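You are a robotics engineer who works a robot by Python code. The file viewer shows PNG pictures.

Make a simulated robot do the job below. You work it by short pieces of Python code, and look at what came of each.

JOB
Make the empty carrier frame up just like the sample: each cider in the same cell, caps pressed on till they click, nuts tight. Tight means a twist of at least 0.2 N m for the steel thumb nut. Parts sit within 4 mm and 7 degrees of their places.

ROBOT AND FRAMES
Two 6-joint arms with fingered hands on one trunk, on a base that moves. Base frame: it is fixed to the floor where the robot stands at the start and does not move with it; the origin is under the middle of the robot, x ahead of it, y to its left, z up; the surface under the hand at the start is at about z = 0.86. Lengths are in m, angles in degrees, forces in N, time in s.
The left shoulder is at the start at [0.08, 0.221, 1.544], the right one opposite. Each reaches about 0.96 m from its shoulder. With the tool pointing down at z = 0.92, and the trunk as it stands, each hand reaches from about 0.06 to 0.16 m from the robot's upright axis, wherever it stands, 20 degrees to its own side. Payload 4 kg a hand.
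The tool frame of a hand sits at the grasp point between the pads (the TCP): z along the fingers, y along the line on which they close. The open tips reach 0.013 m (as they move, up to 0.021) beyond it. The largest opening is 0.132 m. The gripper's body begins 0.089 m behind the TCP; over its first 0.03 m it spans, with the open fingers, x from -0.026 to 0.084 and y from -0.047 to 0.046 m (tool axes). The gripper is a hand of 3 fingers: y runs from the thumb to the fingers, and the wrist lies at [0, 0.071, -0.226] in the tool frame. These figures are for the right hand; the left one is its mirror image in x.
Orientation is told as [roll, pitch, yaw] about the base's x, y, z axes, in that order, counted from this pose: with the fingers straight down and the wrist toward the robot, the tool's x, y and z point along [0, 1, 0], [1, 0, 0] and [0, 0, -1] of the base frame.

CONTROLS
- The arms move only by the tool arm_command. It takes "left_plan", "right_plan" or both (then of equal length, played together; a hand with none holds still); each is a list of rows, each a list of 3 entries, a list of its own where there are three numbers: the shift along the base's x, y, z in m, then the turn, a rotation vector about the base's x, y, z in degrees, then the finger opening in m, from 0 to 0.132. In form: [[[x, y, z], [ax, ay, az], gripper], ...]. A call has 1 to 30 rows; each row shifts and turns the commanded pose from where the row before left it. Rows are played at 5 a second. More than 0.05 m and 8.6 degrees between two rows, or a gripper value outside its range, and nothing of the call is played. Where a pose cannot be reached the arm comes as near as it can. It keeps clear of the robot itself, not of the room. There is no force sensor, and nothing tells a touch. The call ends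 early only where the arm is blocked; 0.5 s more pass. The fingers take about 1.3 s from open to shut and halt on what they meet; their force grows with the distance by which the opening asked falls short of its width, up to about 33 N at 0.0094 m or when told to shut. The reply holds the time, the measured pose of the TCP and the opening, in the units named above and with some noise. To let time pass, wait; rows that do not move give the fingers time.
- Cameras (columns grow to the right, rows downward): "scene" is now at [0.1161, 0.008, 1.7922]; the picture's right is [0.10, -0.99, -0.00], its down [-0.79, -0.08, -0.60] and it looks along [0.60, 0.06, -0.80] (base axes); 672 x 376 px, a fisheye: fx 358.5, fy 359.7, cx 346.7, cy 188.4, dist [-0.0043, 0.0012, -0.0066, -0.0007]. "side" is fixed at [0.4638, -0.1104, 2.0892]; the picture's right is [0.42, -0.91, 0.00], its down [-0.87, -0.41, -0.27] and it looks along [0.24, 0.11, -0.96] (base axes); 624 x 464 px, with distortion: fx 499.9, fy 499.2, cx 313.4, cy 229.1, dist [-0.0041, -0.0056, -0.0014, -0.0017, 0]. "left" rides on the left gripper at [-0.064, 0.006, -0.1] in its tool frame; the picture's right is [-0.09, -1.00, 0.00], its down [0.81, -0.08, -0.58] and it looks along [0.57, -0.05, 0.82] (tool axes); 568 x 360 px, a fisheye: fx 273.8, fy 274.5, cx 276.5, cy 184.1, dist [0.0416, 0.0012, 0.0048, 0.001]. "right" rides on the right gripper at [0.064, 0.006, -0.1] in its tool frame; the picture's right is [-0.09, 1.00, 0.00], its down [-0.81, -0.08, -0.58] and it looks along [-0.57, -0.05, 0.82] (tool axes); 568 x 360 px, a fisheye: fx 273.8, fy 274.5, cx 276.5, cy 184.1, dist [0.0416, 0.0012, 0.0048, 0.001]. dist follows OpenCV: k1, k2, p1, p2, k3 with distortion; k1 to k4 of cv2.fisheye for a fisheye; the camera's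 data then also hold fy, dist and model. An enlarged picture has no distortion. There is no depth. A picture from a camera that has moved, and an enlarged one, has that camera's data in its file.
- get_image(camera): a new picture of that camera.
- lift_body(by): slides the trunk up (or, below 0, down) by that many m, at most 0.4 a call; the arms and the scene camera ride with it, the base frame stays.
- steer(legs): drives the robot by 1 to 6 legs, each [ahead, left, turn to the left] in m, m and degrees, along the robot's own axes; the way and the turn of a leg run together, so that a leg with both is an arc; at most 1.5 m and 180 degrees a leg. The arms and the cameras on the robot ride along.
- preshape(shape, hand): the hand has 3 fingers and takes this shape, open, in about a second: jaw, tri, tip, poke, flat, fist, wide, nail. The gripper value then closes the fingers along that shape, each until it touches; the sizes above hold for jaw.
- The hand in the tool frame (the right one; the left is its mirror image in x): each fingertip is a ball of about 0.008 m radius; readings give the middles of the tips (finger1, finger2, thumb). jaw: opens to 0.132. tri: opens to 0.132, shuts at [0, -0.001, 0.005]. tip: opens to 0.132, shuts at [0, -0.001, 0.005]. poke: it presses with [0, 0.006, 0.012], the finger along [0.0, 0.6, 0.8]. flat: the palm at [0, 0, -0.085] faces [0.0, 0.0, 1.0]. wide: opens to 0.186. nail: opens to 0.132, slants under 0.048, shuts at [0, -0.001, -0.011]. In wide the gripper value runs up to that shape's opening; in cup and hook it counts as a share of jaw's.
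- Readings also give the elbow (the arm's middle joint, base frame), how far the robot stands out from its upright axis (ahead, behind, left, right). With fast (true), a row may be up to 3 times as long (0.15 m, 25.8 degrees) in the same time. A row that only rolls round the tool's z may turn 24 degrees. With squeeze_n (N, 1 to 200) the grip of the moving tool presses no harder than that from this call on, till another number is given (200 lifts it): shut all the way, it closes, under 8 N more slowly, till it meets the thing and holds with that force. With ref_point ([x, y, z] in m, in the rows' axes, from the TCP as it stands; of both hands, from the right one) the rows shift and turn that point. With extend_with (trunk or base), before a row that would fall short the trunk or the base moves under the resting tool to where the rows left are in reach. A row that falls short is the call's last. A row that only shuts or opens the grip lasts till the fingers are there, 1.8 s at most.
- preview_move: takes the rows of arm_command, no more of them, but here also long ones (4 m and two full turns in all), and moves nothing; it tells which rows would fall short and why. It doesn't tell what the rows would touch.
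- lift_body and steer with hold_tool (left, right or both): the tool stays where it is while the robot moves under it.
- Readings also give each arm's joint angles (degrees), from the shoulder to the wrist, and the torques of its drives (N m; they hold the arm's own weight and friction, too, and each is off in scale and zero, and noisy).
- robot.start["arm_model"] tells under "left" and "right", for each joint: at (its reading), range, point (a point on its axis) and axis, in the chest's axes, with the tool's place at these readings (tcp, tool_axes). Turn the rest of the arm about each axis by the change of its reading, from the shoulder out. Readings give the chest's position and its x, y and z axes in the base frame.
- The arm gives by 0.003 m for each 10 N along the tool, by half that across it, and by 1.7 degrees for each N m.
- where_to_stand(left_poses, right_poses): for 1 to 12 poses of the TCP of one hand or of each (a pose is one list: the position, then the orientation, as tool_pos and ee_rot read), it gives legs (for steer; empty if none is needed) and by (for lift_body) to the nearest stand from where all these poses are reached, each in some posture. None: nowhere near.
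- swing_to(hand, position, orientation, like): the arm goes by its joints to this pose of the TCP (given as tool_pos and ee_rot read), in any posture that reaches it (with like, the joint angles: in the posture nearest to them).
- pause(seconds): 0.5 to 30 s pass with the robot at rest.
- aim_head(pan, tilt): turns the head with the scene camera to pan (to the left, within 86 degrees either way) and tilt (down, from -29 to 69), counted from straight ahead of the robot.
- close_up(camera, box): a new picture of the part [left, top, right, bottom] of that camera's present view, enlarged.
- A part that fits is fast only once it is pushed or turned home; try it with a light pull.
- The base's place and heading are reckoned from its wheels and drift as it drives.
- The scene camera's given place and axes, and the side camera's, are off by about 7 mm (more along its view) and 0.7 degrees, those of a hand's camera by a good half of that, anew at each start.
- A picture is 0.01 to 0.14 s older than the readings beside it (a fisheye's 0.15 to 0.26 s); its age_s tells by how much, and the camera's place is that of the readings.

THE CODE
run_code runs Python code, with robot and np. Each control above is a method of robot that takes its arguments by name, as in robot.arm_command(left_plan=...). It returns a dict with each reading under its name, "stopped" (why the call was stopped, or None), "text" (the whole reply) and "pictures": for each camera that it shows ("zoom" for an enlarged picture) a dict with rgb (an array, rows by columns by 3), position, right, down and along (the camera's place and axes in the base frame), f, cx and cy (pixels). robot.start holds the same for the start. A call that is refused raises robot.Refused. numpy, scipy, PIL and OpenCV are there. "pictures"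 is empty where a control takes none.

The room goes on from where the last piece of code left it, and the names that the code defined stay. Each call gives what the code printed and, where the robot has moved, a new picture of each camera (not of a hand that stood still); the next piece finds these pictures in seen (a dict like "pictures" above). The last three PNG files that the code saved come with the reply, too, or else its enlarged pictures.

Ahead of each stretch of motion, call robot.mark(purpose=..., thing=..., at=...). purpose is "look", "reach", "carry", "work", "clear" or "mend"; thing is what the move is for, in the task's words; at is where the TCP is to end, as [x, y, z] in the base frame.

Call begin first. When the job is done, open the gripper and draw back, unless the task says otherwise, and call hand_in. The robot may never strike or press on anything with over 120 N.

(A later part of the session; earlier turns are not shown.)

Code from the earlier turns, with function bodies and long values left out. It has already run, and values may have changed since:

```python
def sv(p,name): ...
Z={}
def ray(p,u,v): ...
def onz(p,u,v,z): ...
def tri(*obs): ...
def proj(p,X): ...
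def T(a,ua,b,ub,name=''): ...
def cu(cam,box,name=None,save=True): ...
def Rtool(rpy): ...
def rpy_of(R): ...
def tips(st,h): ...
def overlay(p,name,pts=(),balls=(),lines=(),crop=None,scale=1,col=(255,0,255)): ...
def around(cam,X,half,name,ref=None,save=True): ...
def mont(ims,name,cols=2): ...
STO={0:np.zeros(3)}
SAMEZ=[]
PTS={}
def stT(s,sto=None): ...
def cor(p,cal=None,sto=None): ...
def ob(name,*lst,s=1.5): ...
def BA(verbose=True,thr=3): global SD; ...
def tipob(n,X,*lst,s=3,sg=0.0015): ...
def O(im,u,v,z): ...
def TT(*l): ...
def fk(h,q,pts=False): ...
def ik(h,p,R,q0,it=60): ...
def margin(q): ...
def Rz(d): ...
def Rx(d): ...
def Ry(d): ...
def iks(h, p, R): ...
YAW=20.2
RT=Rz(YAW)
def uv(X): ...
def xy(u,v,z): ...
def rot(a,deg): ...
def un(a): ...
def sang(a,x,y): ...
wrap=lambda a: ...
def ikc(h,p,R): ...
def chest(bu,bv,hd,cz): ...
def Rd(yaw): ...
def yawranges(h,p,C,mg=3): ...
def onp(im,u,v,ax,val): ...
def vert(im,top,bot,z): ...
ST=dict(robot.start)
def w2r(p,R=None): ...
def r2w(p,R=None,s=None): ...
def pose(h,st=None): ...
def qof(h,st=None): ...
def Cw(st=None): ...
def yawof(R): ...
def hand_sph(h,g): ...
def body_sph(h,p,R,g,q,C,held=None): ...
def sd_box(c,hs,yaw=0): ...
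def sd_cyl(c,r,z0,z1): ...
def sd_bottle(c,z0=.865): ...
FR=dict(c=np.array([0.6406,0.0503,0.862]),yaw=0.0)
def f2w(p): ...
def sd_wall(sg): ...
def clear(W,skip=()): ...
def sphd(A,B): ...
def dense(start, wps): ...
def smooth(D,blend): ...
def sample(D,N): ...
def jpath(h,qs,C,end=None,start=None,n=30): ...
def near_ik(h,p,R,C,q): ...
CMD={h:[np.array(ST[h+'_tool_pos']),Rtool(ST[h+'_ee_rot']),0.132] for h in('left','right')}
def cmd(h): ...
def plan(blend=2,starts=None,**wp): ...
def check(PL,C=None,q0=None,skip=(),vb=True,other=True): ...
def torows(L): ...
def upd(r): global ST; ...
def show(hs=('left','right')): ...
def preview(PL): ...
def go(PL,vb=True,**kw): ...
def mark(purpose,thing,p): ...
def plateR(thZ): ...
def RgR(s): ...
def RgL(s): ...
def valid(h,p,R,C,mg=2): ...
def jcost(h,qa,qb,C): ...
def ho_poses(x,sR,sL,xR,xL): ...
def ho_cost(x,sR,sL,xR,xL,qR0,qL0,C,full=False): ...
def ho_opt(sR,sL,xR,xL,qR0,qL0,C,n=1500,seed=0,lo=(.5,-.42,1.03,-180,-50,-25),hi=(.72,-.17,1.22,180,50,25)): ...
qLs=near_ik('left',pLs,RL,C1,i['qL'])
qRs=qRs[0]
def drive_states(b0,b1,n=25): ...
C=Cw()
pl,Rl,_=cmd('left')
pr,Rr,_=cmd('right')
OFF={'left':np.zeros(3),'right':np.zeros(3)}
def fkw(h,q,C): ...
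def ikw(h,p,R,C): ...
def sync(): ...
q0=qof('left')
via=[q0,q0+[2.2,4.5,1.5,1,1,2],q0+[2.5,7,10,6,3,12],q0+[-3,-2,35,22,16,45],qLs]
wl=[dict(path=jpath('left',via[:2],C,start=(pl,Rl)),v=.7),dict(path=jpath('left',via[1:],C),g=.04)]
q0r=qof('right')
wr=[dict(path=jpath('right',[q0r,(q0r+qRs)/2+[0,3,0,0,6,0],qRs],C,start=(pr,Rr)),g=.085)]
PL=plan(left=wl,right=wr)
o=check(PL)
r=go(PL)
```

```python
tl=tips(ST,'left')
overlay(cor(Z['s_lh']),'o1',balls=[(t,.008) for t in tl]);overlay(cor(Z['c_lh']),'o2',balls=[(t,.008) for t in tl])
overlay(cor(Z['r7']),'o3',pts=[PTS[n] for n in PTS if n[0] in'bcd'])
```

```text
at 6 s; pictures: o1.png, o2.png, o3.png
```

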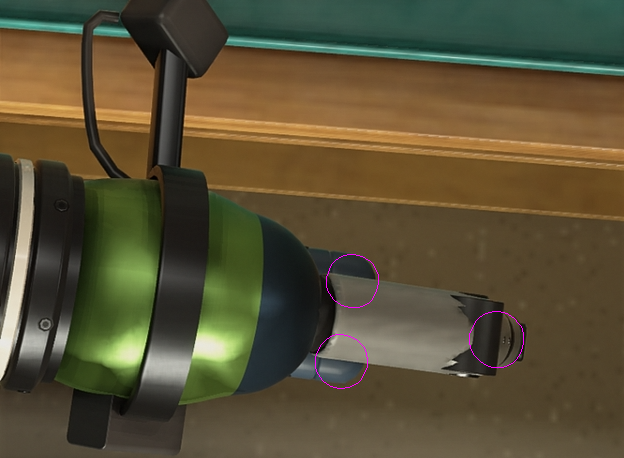

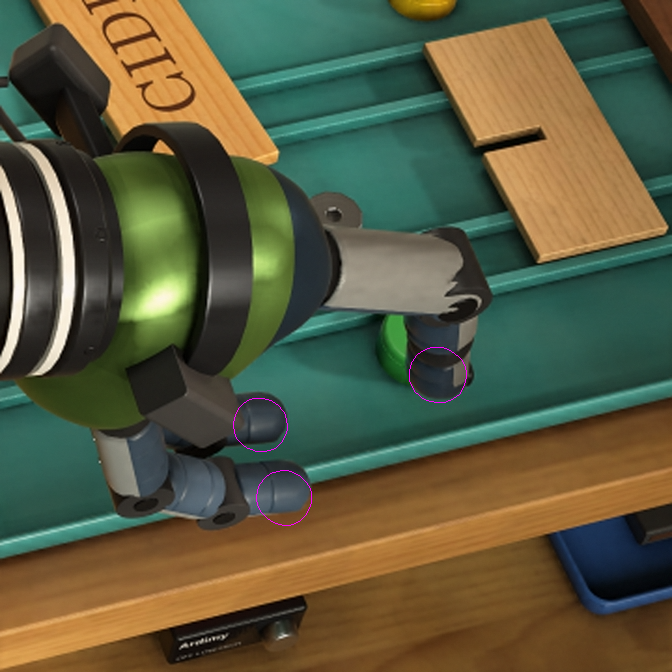

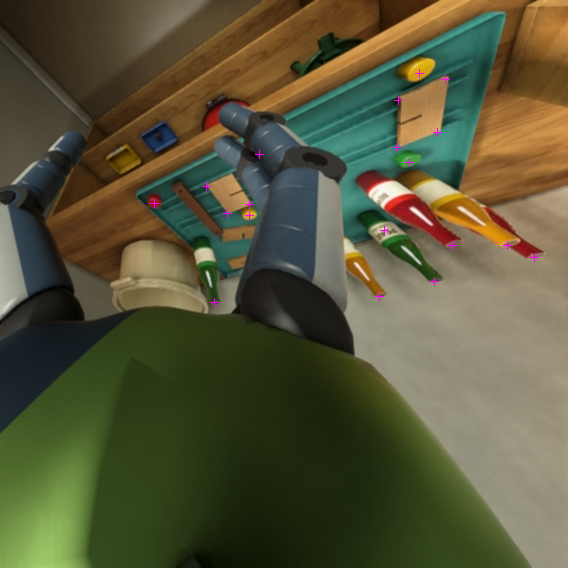

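```python
tipob('t1_lf2',tl[1],('c_lh',284,488),('s_lh',341,360),s=3,sg=.001) if np.linalg.norm(proj(cor(Z['c_lh']),tl[1])[0]-[284,497])<10 else tipob('t1_lf2',tl[0],('c_lh',284,488),('s_lh',341,360),s=3,sg=.001)
k=0 if np.linalg.norm(proj(cor(Z['c_lh']),tl[0])[0]-[260,424])<10 else 1
tipob('t1_lf1',tl[k],('c_lh',260,419),('s_lh',351,277),s=3,sg=.001)
tipob('t1_lth',tl[2],('c_lh',440,373),s=3,sg=.001)
ob('d2_0',('c_lh',425,43),('r6',392,203));ob('d2_1',('c_lh',546,19),('r6',317,232));ob('d2_2',('c_lh',667,227),('r6',249,142));ob('d2_3',('c_lh',539,258),('r6',329,107))
ob('nut1',('c_lh',335,214));ob('h_near',('r6',164,161));ob('h_far',('r6',282,294));ob('capR2',('r6',78,198),s=2);ob('capY2',('r6',387,237),s=2);ob('bG2',('r6',277,521),s=2)
ob('ld_2',('r6',300,324));ob('ld_3',('r6',298,289),s=2);ob('s2_2',('r6',315,386),s=2);ob('s2_1',('r6',332,413),s=2)
ob('studR',('s_fr4',504,143),('c_fr4',548,66));ob('studL',('s_fr4',14,105),('c_fr4',69,162),('s_frame',41,157))
ob('wR_top_fi',('s_fr4',505,120));ob('wR_top_fo',('s_fr4',531,122));ob('wR_top_no',('s_fr4',523,192),('c_fr4',571,121));ob('wR_top_ni',('s_fr4',496,190),('c_fr4',544,125))
ob('wL_top_fi',('s_fr4',54,85),('c_fr4',96,162));ob('wL_top_ni',('s_fr4',42,157),('c_fr4',99,221));ob('wL_top_no',('s_fr4',16,155),('c_fr4',73,226))
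ob('fr_nr',('s_fr4',582,410));ob('fr_nl',('s_fr4',154,379),('c_fr4',201,558),('c_fr3',283,433),s=2)
ob('fl_bl',('s_fr4',226,84),('c_fr4',210,279),s=2.5)
SAMEZ[0][0].append('d2_3');SAMEZ[-1][0].extend(['wL_top_fi','wL_top_ni','wL_top_no']);SAMEZ+=[(['studL','studR'],.0003),(['fr_nr','fr_nl'],.0005)]
pn2,pc1=PTS['nut2'],PTS['capR1']
BA()
for n in PTS:
    if n[:2] in('wR','st','fr','wL','fl','nu','d2','h_','bG','ca','ld','s1','s2'): print(n,uv(PTS[n]),(SD.get(n,np.zeros(3))*1000).round(1))
```

```text
rms 0.3295457742921426
scene [-2.8143 -1.0318 -1.944 ] [0.8823 0.2298 0.1558] sd [1.9 2.2 2.6] [0.14 0.12 0.13]
side [ 1.1988 -0.6978  2.3682] [-0.3894 -0.2236  0.3872] sd [2.6 3.3 2.9] [0.17 0.13 0.14]
left [ 0.0718 -0.2935 -0.0528] [0.0061 0.0013 0.0043] sd [2.5 1.8 4.1] [0.31 0.31 0.31]
right [-1.9188 -1.489  -6.5822] [ 0.0448 -0.1558 -0.0915] sd [0.9 1.1 1.3] [0.11 0.16 0.17]
bG1 [ 0.9875 -0.2706  1.0259] [2.5 1.7 2.2]
bG2 [ 0.8314 -0.6973  1.0259] [1.8 1.6 2.2]
capG1 [ 0.7895 -0.1945  0.882 ] [1.6 1.3 2.1]
capG2 [ 0.5877 -0.4452  0.8819] [1.  1.  2.1]
capR2 [ 0.5863 -0.7062  0.882 ] [1.4 1.6 2. ]
capY1 [ 0.5716 -0.1887  0.882 ] [1.2 1.1 2. ]
capY2 [ 0.7739 -0.5297  0.8819] [1.6 1.2 2. ]
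d2_0 [ 0.7365 -0.5135  0.8785] [1.1 1.  1.9]
d2_1 [ 0.7364 -0.5747  0.8786] [1.1 1.1 1.9]
d2_2 [ 0.6127 -0.5743  0.8784] [0.8 1.  1.8]
fr_nr [ 0.5652 -0.0564  0.8621] [1.3 1.2 2.5]
h_far [ 0.7863 -0.6298  0.8873] [1.3 1.3 1.9]
h_near [ 0.5826 -0.6292  0.8873] [0.9 1.1 1.9]
ld_0 [ 0.8821 -0.4465  0.8713] [1.7 1.3 2.3]
ld_1 [ 0.9383 -0.4687  0.8713] [1.8 1.4 2.3]
ld_2 [ 0.8697 -0.6441  0.8714] [1.6 1.4 2.2]
ld_3 [ 0.8133 -0.6221  0.8712] [1.6 1.4 2.2]
nut1 [ 0.6537 -0.4321  0.8836] [1.3 0.8 2.5]
s1_a [ 0.6848 -0.3604  0.8851] [1.4 0.8 2.6]
s1_b [ 0.6913 -0.4213  0.8839] [1.4 0.8 2.5]
s1_c [ 0.8733 -0.3406  0.872 ] [4.2 1.3 5.4]
s1_d [ 0.8789 -0.4017  0.8722] [4.3 1.3 5.4]
s2_0 [ 1.0777 -0.4997  0.8739] [2.6 1.7 3.1]
s2_1 [ 1.0553 -0.6868  0.874 ] [2.6 1.9 3.1]
s2_2 [ 0.9945 -0.6793  0.8739] [2.4 1.8 3.1]
s2_3 [ 1.0163 -0.492   0.874 ] [2.4 1.6 3.1]
studR [ 0.6408 -0.0515  1.0978] [1.2 1.1 1.7]
wR_top_fi [ 0.6561 -0.0457  1.0741] [1.2 1.1 1.6]
wR_top_fo [ 0.6561 -0.057   1.074 ] [1.2 1.2 1.6]
wR_top_ni [ 0.6262 -0.0454  1.0741] [1.1 1.1 1.6]
wR_top_no [ 0.626  -0.0568  1.0741] [1.1 1.1 1.6]
nut2 [ 1.0395 -0.136   0.8833] [0. 0. 0.]
capR1 [ 1.0592 -0.2399  0.8829] [0. 0. 0.]
d2_3 [ 0.6125 -0.513   0.8783] [1.  1.  1.9]
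fl_bl [0.7144 0.1403 0.8777] [2.4 2.7 5. ]
fr_nl [0.5652 0.1584 0.8622] [1.7 1.9 2.5]
studL [0.6416 0.1527 1.0978] [1.5 1.8 1.7]
wL_top_fi [0.6571 0.1475 1.074 ] [1.5 1.7 1.6]
wL_top_ni [0.6256 0.1473 1.074 ] [1.5 1.7 1.6]
wL_top_no [0.6257 0.1583 1.0741] [1.5 1.8 1.6]
at 6 s; pictures: none, as the robot has not moved
```

```python
FR.update(c=np.array([0.6410,0.0506,0.862]),yaw=-0.1)
FD=dict(hu=.0755,vi=.0962,vo=.1076,base=.009,sh=.088,top=.212,ct=.063,gs=.0668,gws=.0047,gwm=.0038,cw=.004,cp=.005)
def frame_lines():
    d=FD;L=[]
    for sg in(1,-1):
        for v in(d['vi'],d['vo']):
            L.append([(-d['hu'],sg*v,0),(-d['hu'],sg*v,d['sh']),(-.015,sg*v,d['top']),(.015,sg*v,d['top']),(d['hu'],sg*v,d['sh']),(d['hu'],sg*v,0)])
        L.append([(0,sg*.102,d['top']),(0,sg*.102,d['top']+.024)])
        for uc,gw in[(-d['gs'],d['gws']),(0,d['gwm']),(d['gs'],d['gws'])]:
            for s in(1,-1):
                a,b=uc+s*gw,uc+s*(gw+d['cw']);v0,v1=sg*d['vi'],sg*(d['vi']-d['cp'])
                L.append([(a,v0,d['ct']),(a,v1,d['ct']),(b,v1,d['ct']),(b,v0,d['ct'])]);L.append([(a,v1,d['ct']),(a,v1,d['base']),(b,v1,d['base']),(b,v1,d['ct'])])
    L.append([(-d['hu'],-d['vi'],d['base']),(-d['hu'],d['vi'],d['base']),(d['hu'],d['vi'],d['base']),(d['hu'],-d['vi'],d['base']),(-d['hu'],-d['vi'],d['base'])])
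    return [[RT@f2w(p) for p in l] for l in L]
overlay(cor(Z['s_fr4']),'o1',lines=frame_lines(),crop=(0,20,312,410),scale=2.6,col=(0,255,255))
overlay(cor(Z['c_fr4']),'o2',lines=frame_lines(),crop=(50,140,330,580),scale=2.3,col=(0,255,255))
overlay(cor(Z['l3']),'o3',lines=frame_lines(),col=(0,255,255))
```

```text
at 6 s; pictures: o1.png, o2.png, o3.png
```

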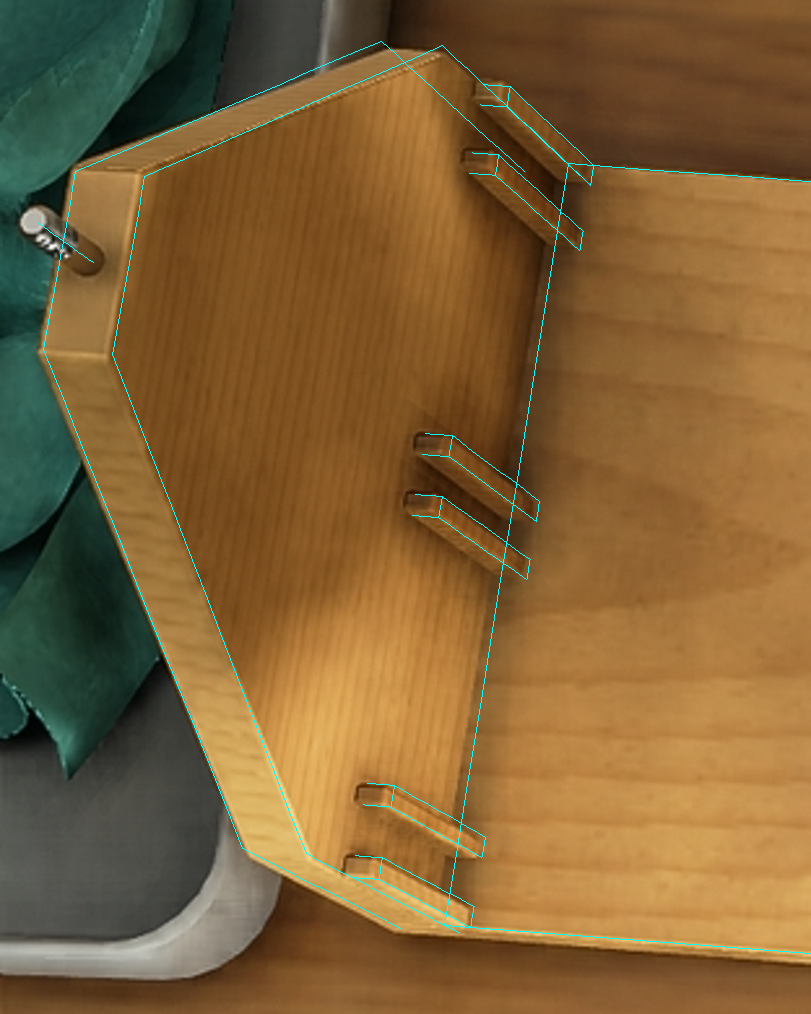

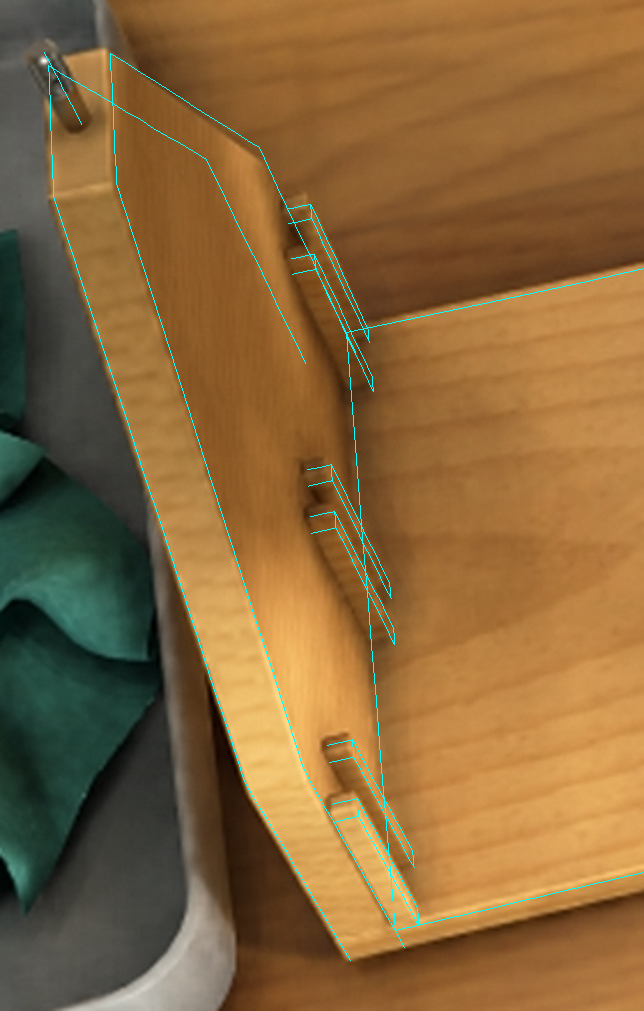

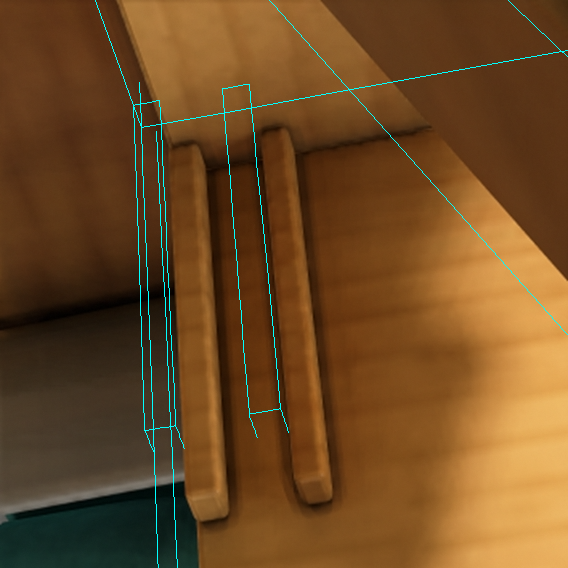

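```python
leg,BS=drive_states((0,0,-YAW),(.165,-.29,30));print(leg)
robot.mark(purpose='reach',thing='first side slat',at=[float(x) for x in xy(.78,-.39,1.10)])
r=upd(robot.steer(legs=[[float(leg[0]),float(leg[1]),30+YAW]]));print(r['text'])
print(uv([*ST['robot x, y, heading'][:2],0]),ST['robot x, y, heading'][2]-YAW)
```

```text
[ 0.1442 -0.3129]
clock: 8.8
left_tool_pos: [0.6649, 0.0964, 1.1533]
left_ee_rot: [-2.6, 38.0, 156.5]
left_grip_width: 0.0397
left_shape: jaw
left_fingertips: [[-0.0125, 0.027, 0.0051], [0.0117, 0.0278, 0.0056], [-0.001, -0.0296, 0.0038]]
left_joint angles: [-24.2, 4.0, 0.0, 111.9, 57.1, -60.3, 127.3]
left_joint torques: [-0.89, 12.99, -0.04, 8.67, 0.44, 0.54, -0.12]
left_elbow: [0.1921, 0.0158, 1.1694]
right_tool_pos: [0.8586, -0.0879, 1.1]
right_ee_rot: [0.2, -0.2, 130.8]
right_grip_width: 0.0847
right_shape: jaw
right_fingertips: [[0.0121, 0.0494, 0.0048], [-0.0122, 0.0515, 0.0047], [0.0, -0.0514, 0.0033]]
right_joint angles: [13.7, 10.9, 0.0, 110.1, -43.2, -111.2, -113.6]
right_joint torques: [0.79, 13.06, -0.97, 6.52, -0.49, 0.31, -0.17]
right_elbow: [0.5631, -0.2233, 1.1832]
trunk travel left (down, up): [-0.796, 0.044]
robot x, y, heading: [0.2579, -0.2142, 50.7]
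stands out: [0.558, 0.29, 0.316, 0.467]
chest position: [0.2569, -0.2117, 1.5431]
chest axes: [[0.6305, 0.7762, -0.0013], [-0.7762, 0.6305, -0.0005], [0.0005, 0.0014, 1.0]]
head pan, tilt: [5.8, 52.8]
[ 0.1681 -0.2901  0.    ] 30.500000000000004
at 9 s; pictures: scene, right, left, side
```

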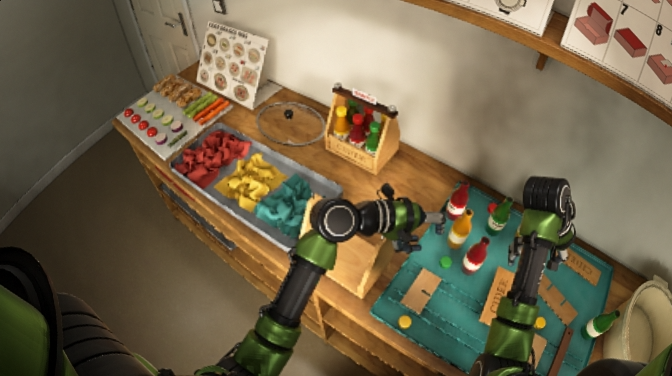

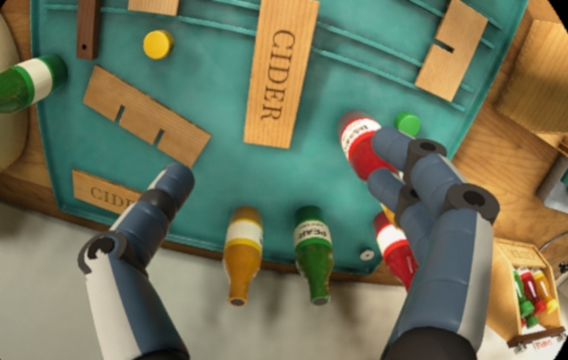

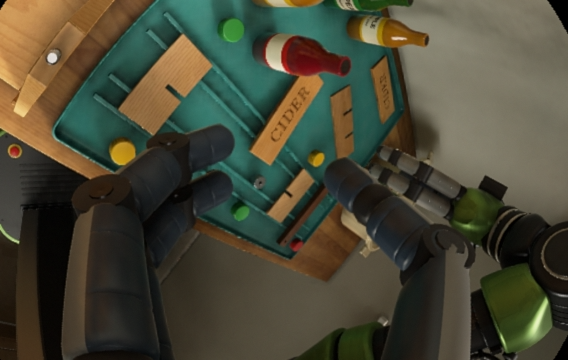

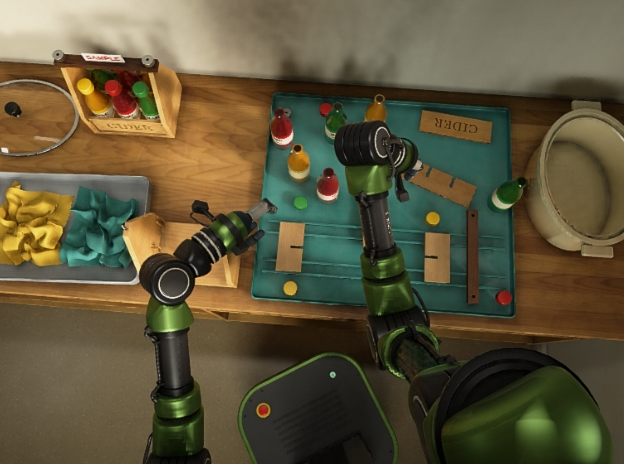

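```python
STANCE=1;STO[1]=np.zeros(3)
robot.mark(purpose='look',thing='tray and carrier frame',at=ST['right_tool_pos'])
r=upd(robot.aim_head(pan=-18,tilt=60))
for h in CMD: CMD[h][:2]=[np.array(ST[h+'_tool_pos']),Rtool(ST[h+'_ee_rot'])]
ST2=dict(ST)
def gi(cam,name=None):
    p=robot.get_image(camera=cam)['pictures'][cam];p['cam']=cam;p['stance']=STANCE
    if name: Z[name]=p
    return p
def lab(p,name,names=None,scale=1,crop=None):
    pc=cor(p);im=overlay(pc,None,pts=[PTS[n] for n in (names or PTS) if n[0]!='t' and (PTS[n]-pc['position'])@pc['along']>0],scale=scale,crop=crop);im.save(name+'.png')
cu('right',[70,0,330,180],'r8',False);cu('right',[330,0,500,150],'r9',False);cu('left',[100,0,400,260],'l4',False)
for n in('r8','r9','l4'): lab(Z[n],'o_'+n,scale=1.6)
```

```text
at 10 s; pictures: scene, side, o_r8.png, o_r9.png, o_l4.png
```

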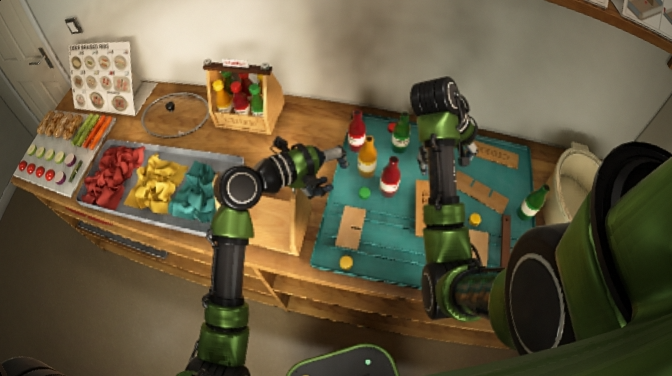

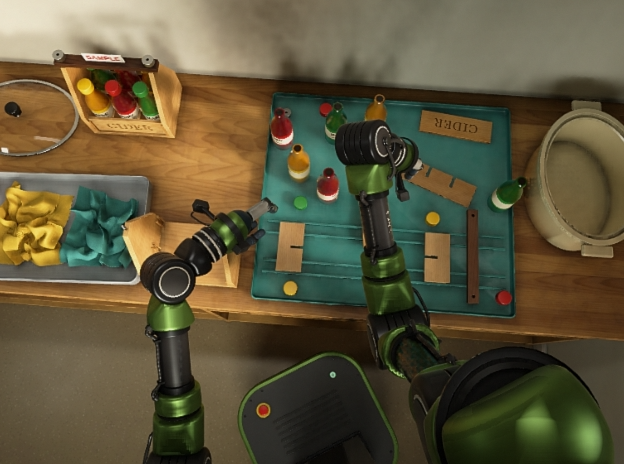

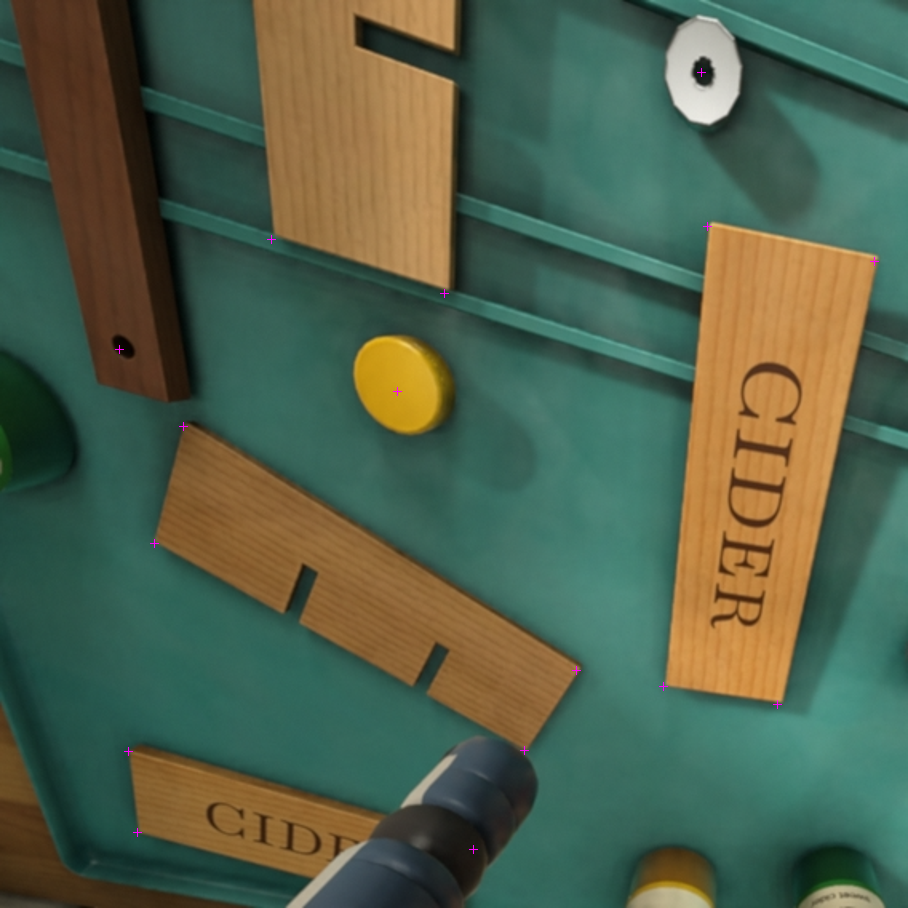

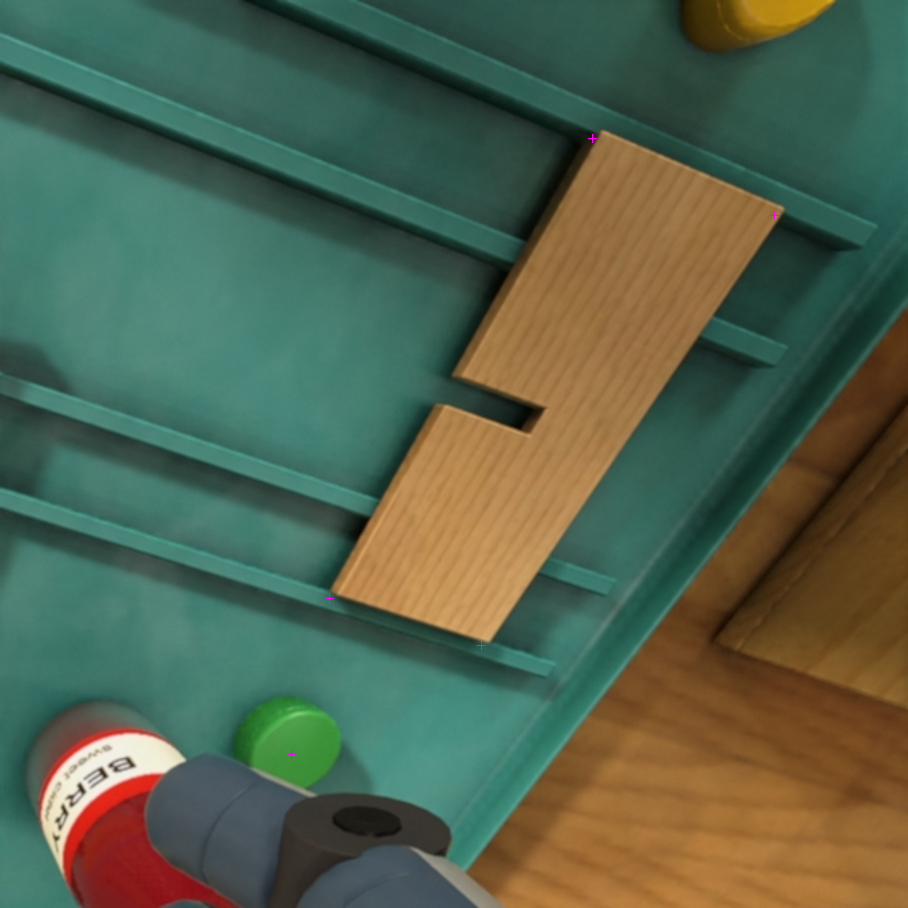

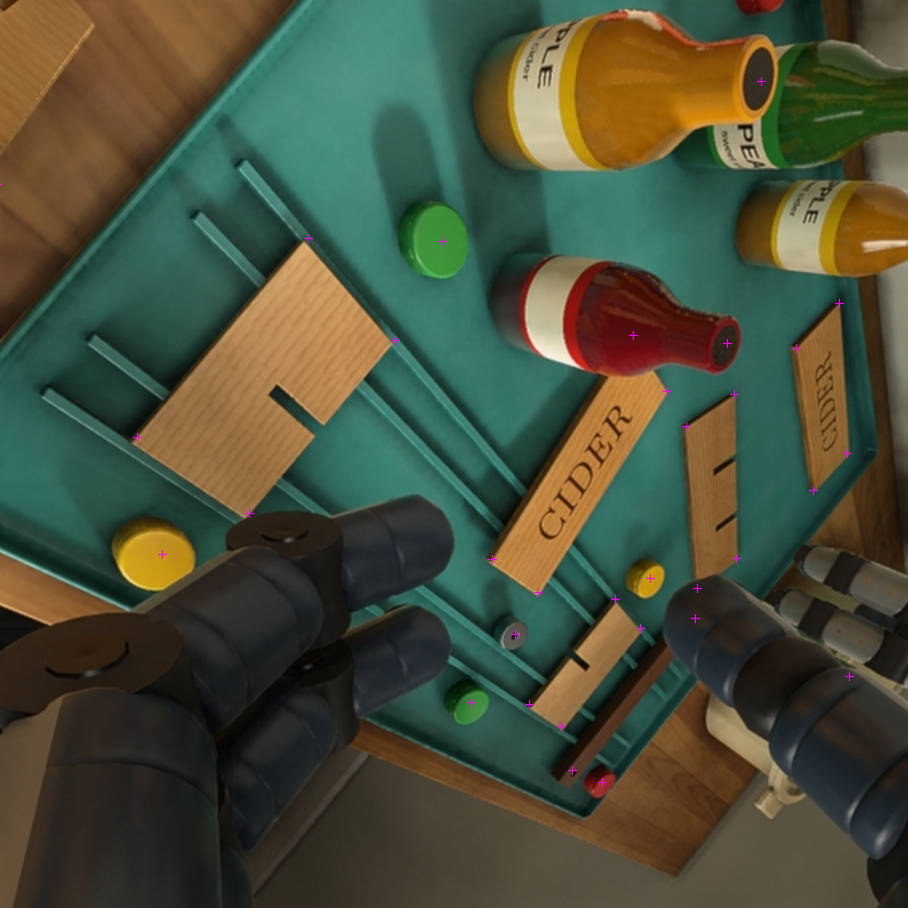

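```python
def obs(im,scale,d,s=1.5,crop=(0,0)):
    for n,(u,v) in d.items(): ob(n,(im,(u+.5)/scale-.5+crop[0],(v+.5)/scale-.5+crop[1]),s=s)
obs('r8',1.6,dict(nut1=(704,72),s1_b=(712,224),s1_a=(877,258),s1_c=(781,701),s1_d=(666,685),d2_1=(274,236),d2_0=(448,289),h_far=(123,347),capY2=(400,387),ld_3=(186,424),ld_2=(156,542),ld_0=(578,667),ld_1=(526,748),s2_2=(130,749),s2_1=(139,831)),s=1.3)
obs('r9',1.6,dict(d1_2=(603,131),d1_3=(784,209),d1_0=(488,640),d1_1=(338,594)),s=1.8)
obs('l4',1.6,dict(d1_0=(306,240),d1_1=(392,343),d1_2=(247,518),d1_3=(135,441),capY1=(159,558),capG1=(439,243),s1_a=(491,561),s1_b=(536,593),s1_d=(666,392),nut1=(514,636),capG2=(470,705),d2_3=(529,707),d2_2=(560,729),d2_0=(614,602),d2_1=(640,631),bY1=(758,79),bR1=(727,343),ld_0=(686,428),ld_1=(735,395),s2_3=(796,349),s2_0=(840,304),s2_2=(813,490),capR2=(602,783)),s=1.2)
BA()
cu('scene',[300,105,430,280],'c_a',False);lab(Z['c_a'],'o1',scale=1.4)
cu('right',[200,170,400,320],'r10',False);lab(Z['r10'],'o2',scale=1.5)
cu('left',[0,0,130,130],'l5',False);overlay(cor(Z['l5']),'o3',lines=frame_lines(),scale=1.4,col=(0,255,255))
```

```text
rms 0.3354788435988973
scene [-2.9462 -0.9965 -1.9448] [0.8817 0.2358 0.1336] sd [1.8 1.9 2.4] [0.12 0.11 0.12]
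side [ 0.8503 -1.0562  2.2556] [-0.4078 -0.2073  0.3589] sd [2.5 3.  2.7] [0.15 0.12 0.12]
left [-0.1729 -0.6669  0.3269] [ 0.0423 -0.0172  0.0194] sd [1.3 1.4 1.3] [0.13 0.15 0.16]
right [-1.9938 -1.2959 -6.7522] [ 0.0419 -0.1416 -0.1203] sd [0.8 1.  1.2] [0.09 0.1  0.11]
stance 1 [ 0.0017  0.0001 -0.0007]
at 10 s; pictures: o1.png, o2.png, o3.png
```

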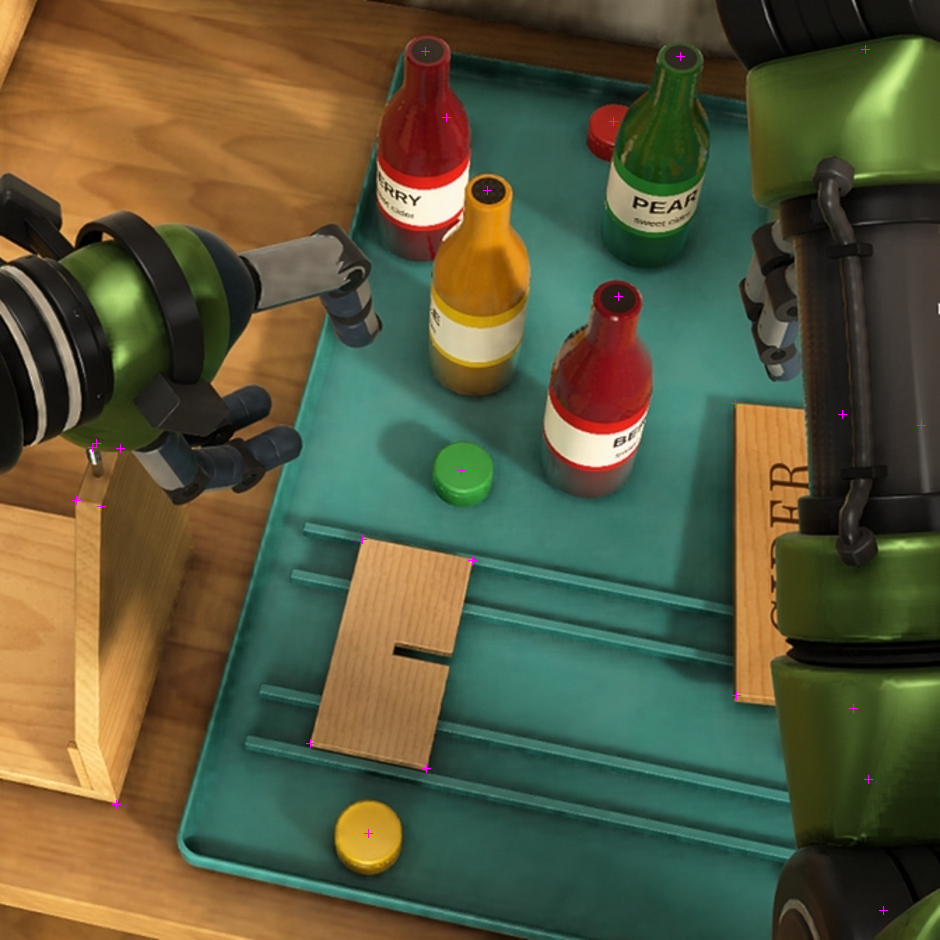

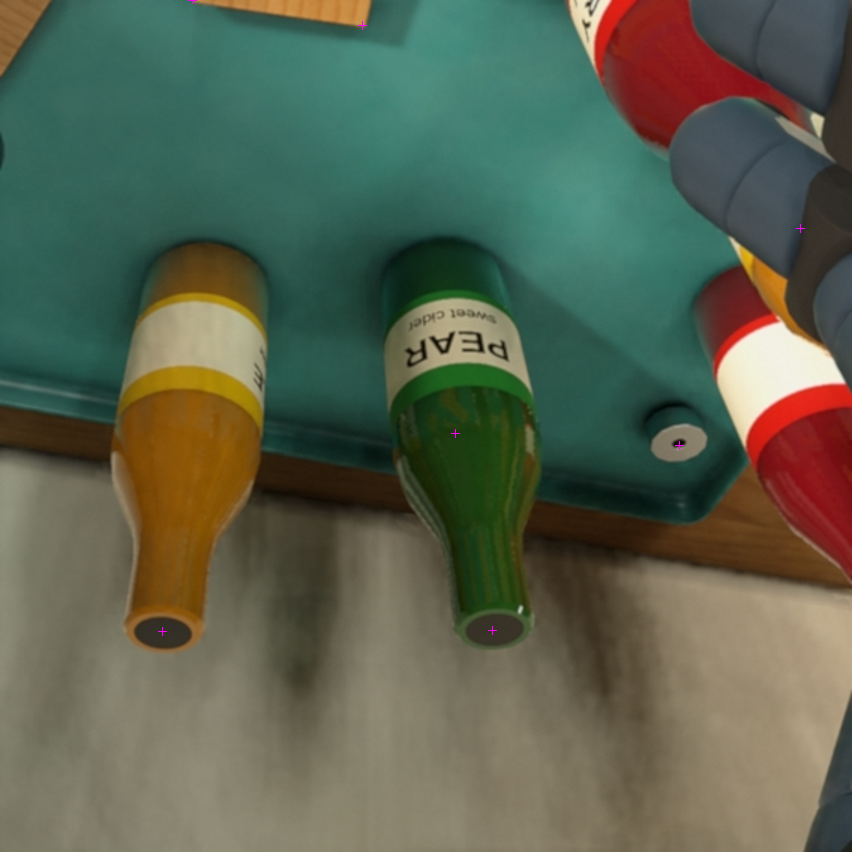

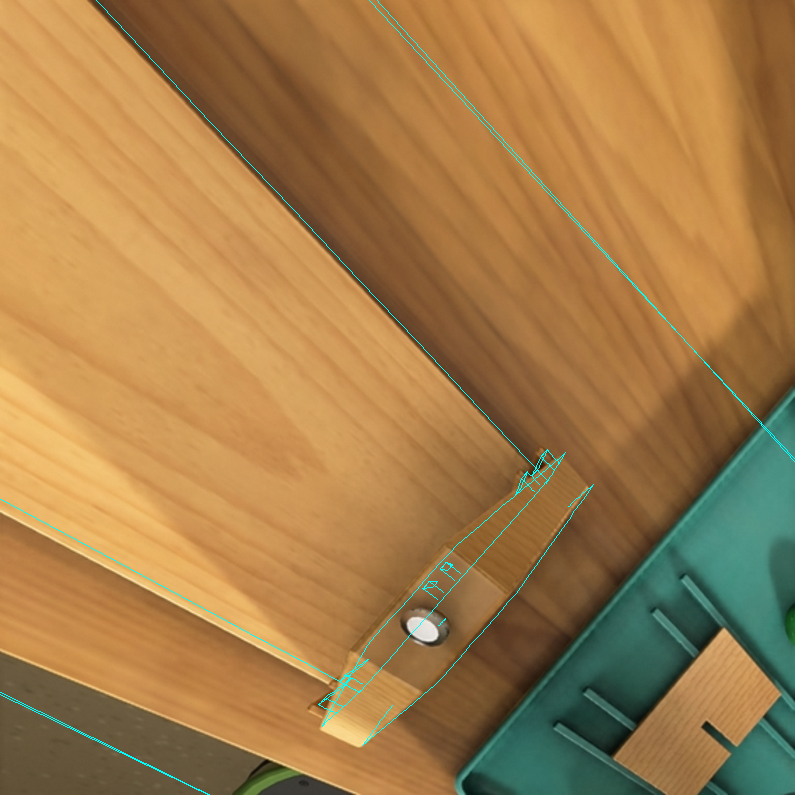

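```python
obs('c_a',1.4,dict(d1_0=(364,539),d1_1=(473,560),d1_2=(427,769),d1_3=(311,744),capY1=(369,833),capG1=(463,469),bR2=(429,51),bG1=(681,58),bY1=(489,190),bR1=(618,297),s1_a=(736,696),s1_c=(735,404),fr_nr=(116,802),wR_top_ni=(77,501),wR_top_no=(101,506)),s=1.5)
obs('r10',1.5,dict(bY2=(164,632),bG1=(494,630),nut2=(679,444)),s=1.3);ob('nut2',('s_t4',143,119))
obs('l5',1.4,dict(studR=(422,627),wR_top_ni=(352,652),wR_top_no=(421,691),wR_top_fi=(446,548),wR_top_fo=(513,592)),s=2.5)
SAMEZ.append((['nut1','nut2'],.0003))
BA()
for n in PTS:
    if n[0] not in'tS': print(n,uv(PTS[n]),(SD.get(n,np.zeros(3))*1000).round(1))
```

```text
rms 0.3609173252083764
scene [-3.1902 -1.5014 -2.0433] [0.8278 0.2341 0.0711] sd [1.6 1.8 2.1] [0.11 0.09 0.1 ]
side [-1.2588 -0.0409  2.0636] [-0.3823 -0.1292  0.2793] sd [2.2 2.4 2.4] [0.12 0.11 0.11]
left [ 0.6138 -1.5117  1.487 ] [-0.0058 -0.1217 -0.0529] sd [1.2 1.1 1.2] [0.11 0.13 0.14]
right [-2.0221 -1.6152 -6.5248] [ 0.044  -0.1515 -0.1403] sd [0.6 0.9 1.1] [0.09 0.09 0.08]
stance 1 [ 0.0015 -0.0003  0.0002]
bG1 [ 0.9868 -0.2697  1.0252] [1.4 1.2 1.5]
bG2 [ 0.8322 -0.6972  1.0252] [1.5 1.3 1.5]
bR1 [ 0.8211 -0.2606  1.0252] [1.2 0.9 1.5]
bR2 [ 0.9609 -0.1344  1.0252] [1.7 1.3 1.5]
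bY1 [ 0.8731 -0.1848  1.0252] [1.4 0.9 1.5]
bY2 [ 1.0145 -0.3675  1.0252] [1.6 1.1 1.5]
capG1 [ 0.7889 -0.1942  0.8818] [1.1 0.8 1.6]
capG2 [ 0.5876 -0.445   0.8817] [0.8 0.8 1.6]
capR2 [ 0.5866 -0.7061  0.8818] [1.1 1.4 1.5]
capY1 [ 0.5712 -0.1888  0.8818] [0.8 0.7 1.5]
capY2 [ 0.7737 -0.5295  0.8817] [1.  0.8 1.5]
d1_0 [ 0.7356 -0.1489  0.8787] [0.8 0.7 1.4]
d1_1 [ 0.7356 -0.2104  0.8787] [0.8 0.7 1.4]
d1_2 [ 0.6124 -0.2103  0.8787] [0.6 0.6 1.4]
d1_3 [ 0.6125 -0.1489  0.8786] [0.7 0.6 1.4]
d2_0 [ 0.7361 -0.5129  0.8787] [0.7 0.7 1.4]
d2_1 [ 0.7364 -0.5743  0.8787] [0.7 0.8 1.4]
d2_2 [ 0.6125 -0.574   0.8785] [0.7 0.8 1.4]
fr_nr [ 0.5644 -0.0563  0.8624] [0.9 0.8 2.2]
h_far [ 0.7867 -0.6297  0.8868] [1.  1.  1.5]
h_near [ 0.5827 -0.6294  0.8868] [0.8 1.  1.5]
ld_0 [ 0.8821 -0.4465  0.8707] [1.2 0.9 1.6]
ld_1 [ 0.9386 -0.4685  0.8706] [1.3 1.  1.6]
ld_2 [ 0.8703 -0.6441  0.8707] [1.2 1.1 1.6]
ld_3 [ 0.8138 -0.6221  0.8706] [1.1 1.  1.6]
nut1 [ 0.6543 -0.4323  0.8821] [0.5 0.5 1.5]
s1_a [ 0.6849 -0.3603  0.8843] [0.6 0.5 1.6]
s1_b [ 0.6914 -0.4211  0.8832] [0.7 0.5 1.6]
s1_c [ 0.8727 -0.3399  0.8718] [1.8 0.9 2.9]
s1_d [ 0.8791 -0.4012  0.8715] [1.7 0.9 2.5]
s2_0 [ 1.0784 -0.4993  0.873 ] [1.9 1.3 2. ]
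s2_1 [ 1.0565 -0.6869  0.873 ] [1.9 1.5 2. ]
s2_2 [ 0.9954 -0.6793  0.8729] [1.7 1.4 2. ]
s2_3 [ 1.0167 -0.4916  0.873 ] [1.7 1.2 2. ]
studR [ 0.6396 -0.0509  1.0986] [0.8 0.8 1.4]
wR_top_fi [ 0.6547 -0.0453  1.0753] [0.9 0.8 1.3]
wR_top_fo [ 0.6551 -0.0567  1.0752] [0.9 0.8 1.3]
wR_top_ni [ 0.6247 -0.0451  1.0754] [0.8 0.8 1.3]
wR_top_no [ 0.6245 -0.0564  1.0753] [0.8 0.7 1.3]
nut2 [ 1.0385 -0.1358  0.8821] [1.5 1.3 1.6]
capR1 [ 1.0592 -0.2399  0.8829] [0. 0. 0.]
d2_3 [ 0.6123 -0.5127  0.8785] [0.8 0.8 1.4]
fl_bl [0.7131 0.1404 0.8778] [2.1 2.4 4.9]
fr_nl [0.564  0.1584 0.8624] [1.2 1.4 2.3]
studL [0.64   0.1528 1.0986] [1.1 1.3 1.4]
wL_top_fi [0.6554 0.1475 1.0752] [1.1 1.3 1.3]
wL_top_ni [0.6239 0.1472 1.0752] [1.1 1.3 1.3]
wL_top_no [0.624  0.1582 1.0752] [1.1 1.3 1.3]
at 10 s; pictures: none, as the robot has not moved
```

```python
def hand_sph(h,g):
    s=1 if h=='right' else -1;S=[]
    for x,sy in[(.012,1),(-.012,1),(0,-1)]:
        k=np.array([(.028,-.10,.013),(.036+.28*g,-.042,.012),(g/2+.008+.014*(1-g/.132),-.012,.0095),(g/2+.008,.0045,.008)])
        k=np.vstack([k[0],(2*k[0]+k[1])/3,(k[0]+2*k[1])/3,k[1],(k[1]+k[2])/2,k[2],(k[2]+k[3])/2,k[3]])
        S+=[(x,sy*a,b,r) for a,b,r in k]
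    S+=[(0,0,-.112,.029),(0,.005,-.138,.036),(0,.025,-.172,.035),(0,.048,-.2,.035),(0,.071,-.226,.049),(s*.073,.007,-.113,.016),(s*.045,.005,-.122,.012),(s*.06,.005,-.14,.008)]
    return np.array(S)
def balls(h):
    p,R=pose(h);W=body_sph(h,p,R,ST[h+'_grip_width'],None,None);return [(RT@w[:3],w[3]) for w in W]
cu('side',[135,185,290,305],'s_h',False);cu('scene',[210,125,350,225],'c_h',False);cu('left',[360,120,568,330],'l_h',False)
overlay(cor(Z['s_h']),'o1',balls=balls('left'),scale=1.5);overlay(cor(Z['c_h']),'o2',balls=balls('left'),scale=1.5);overlay(cor(Z['l_h']),'o3',balls=balls('right'),scale=1.6)
```

```text
at 10 s; pictures: o1.png, o2.png, o3.png
```

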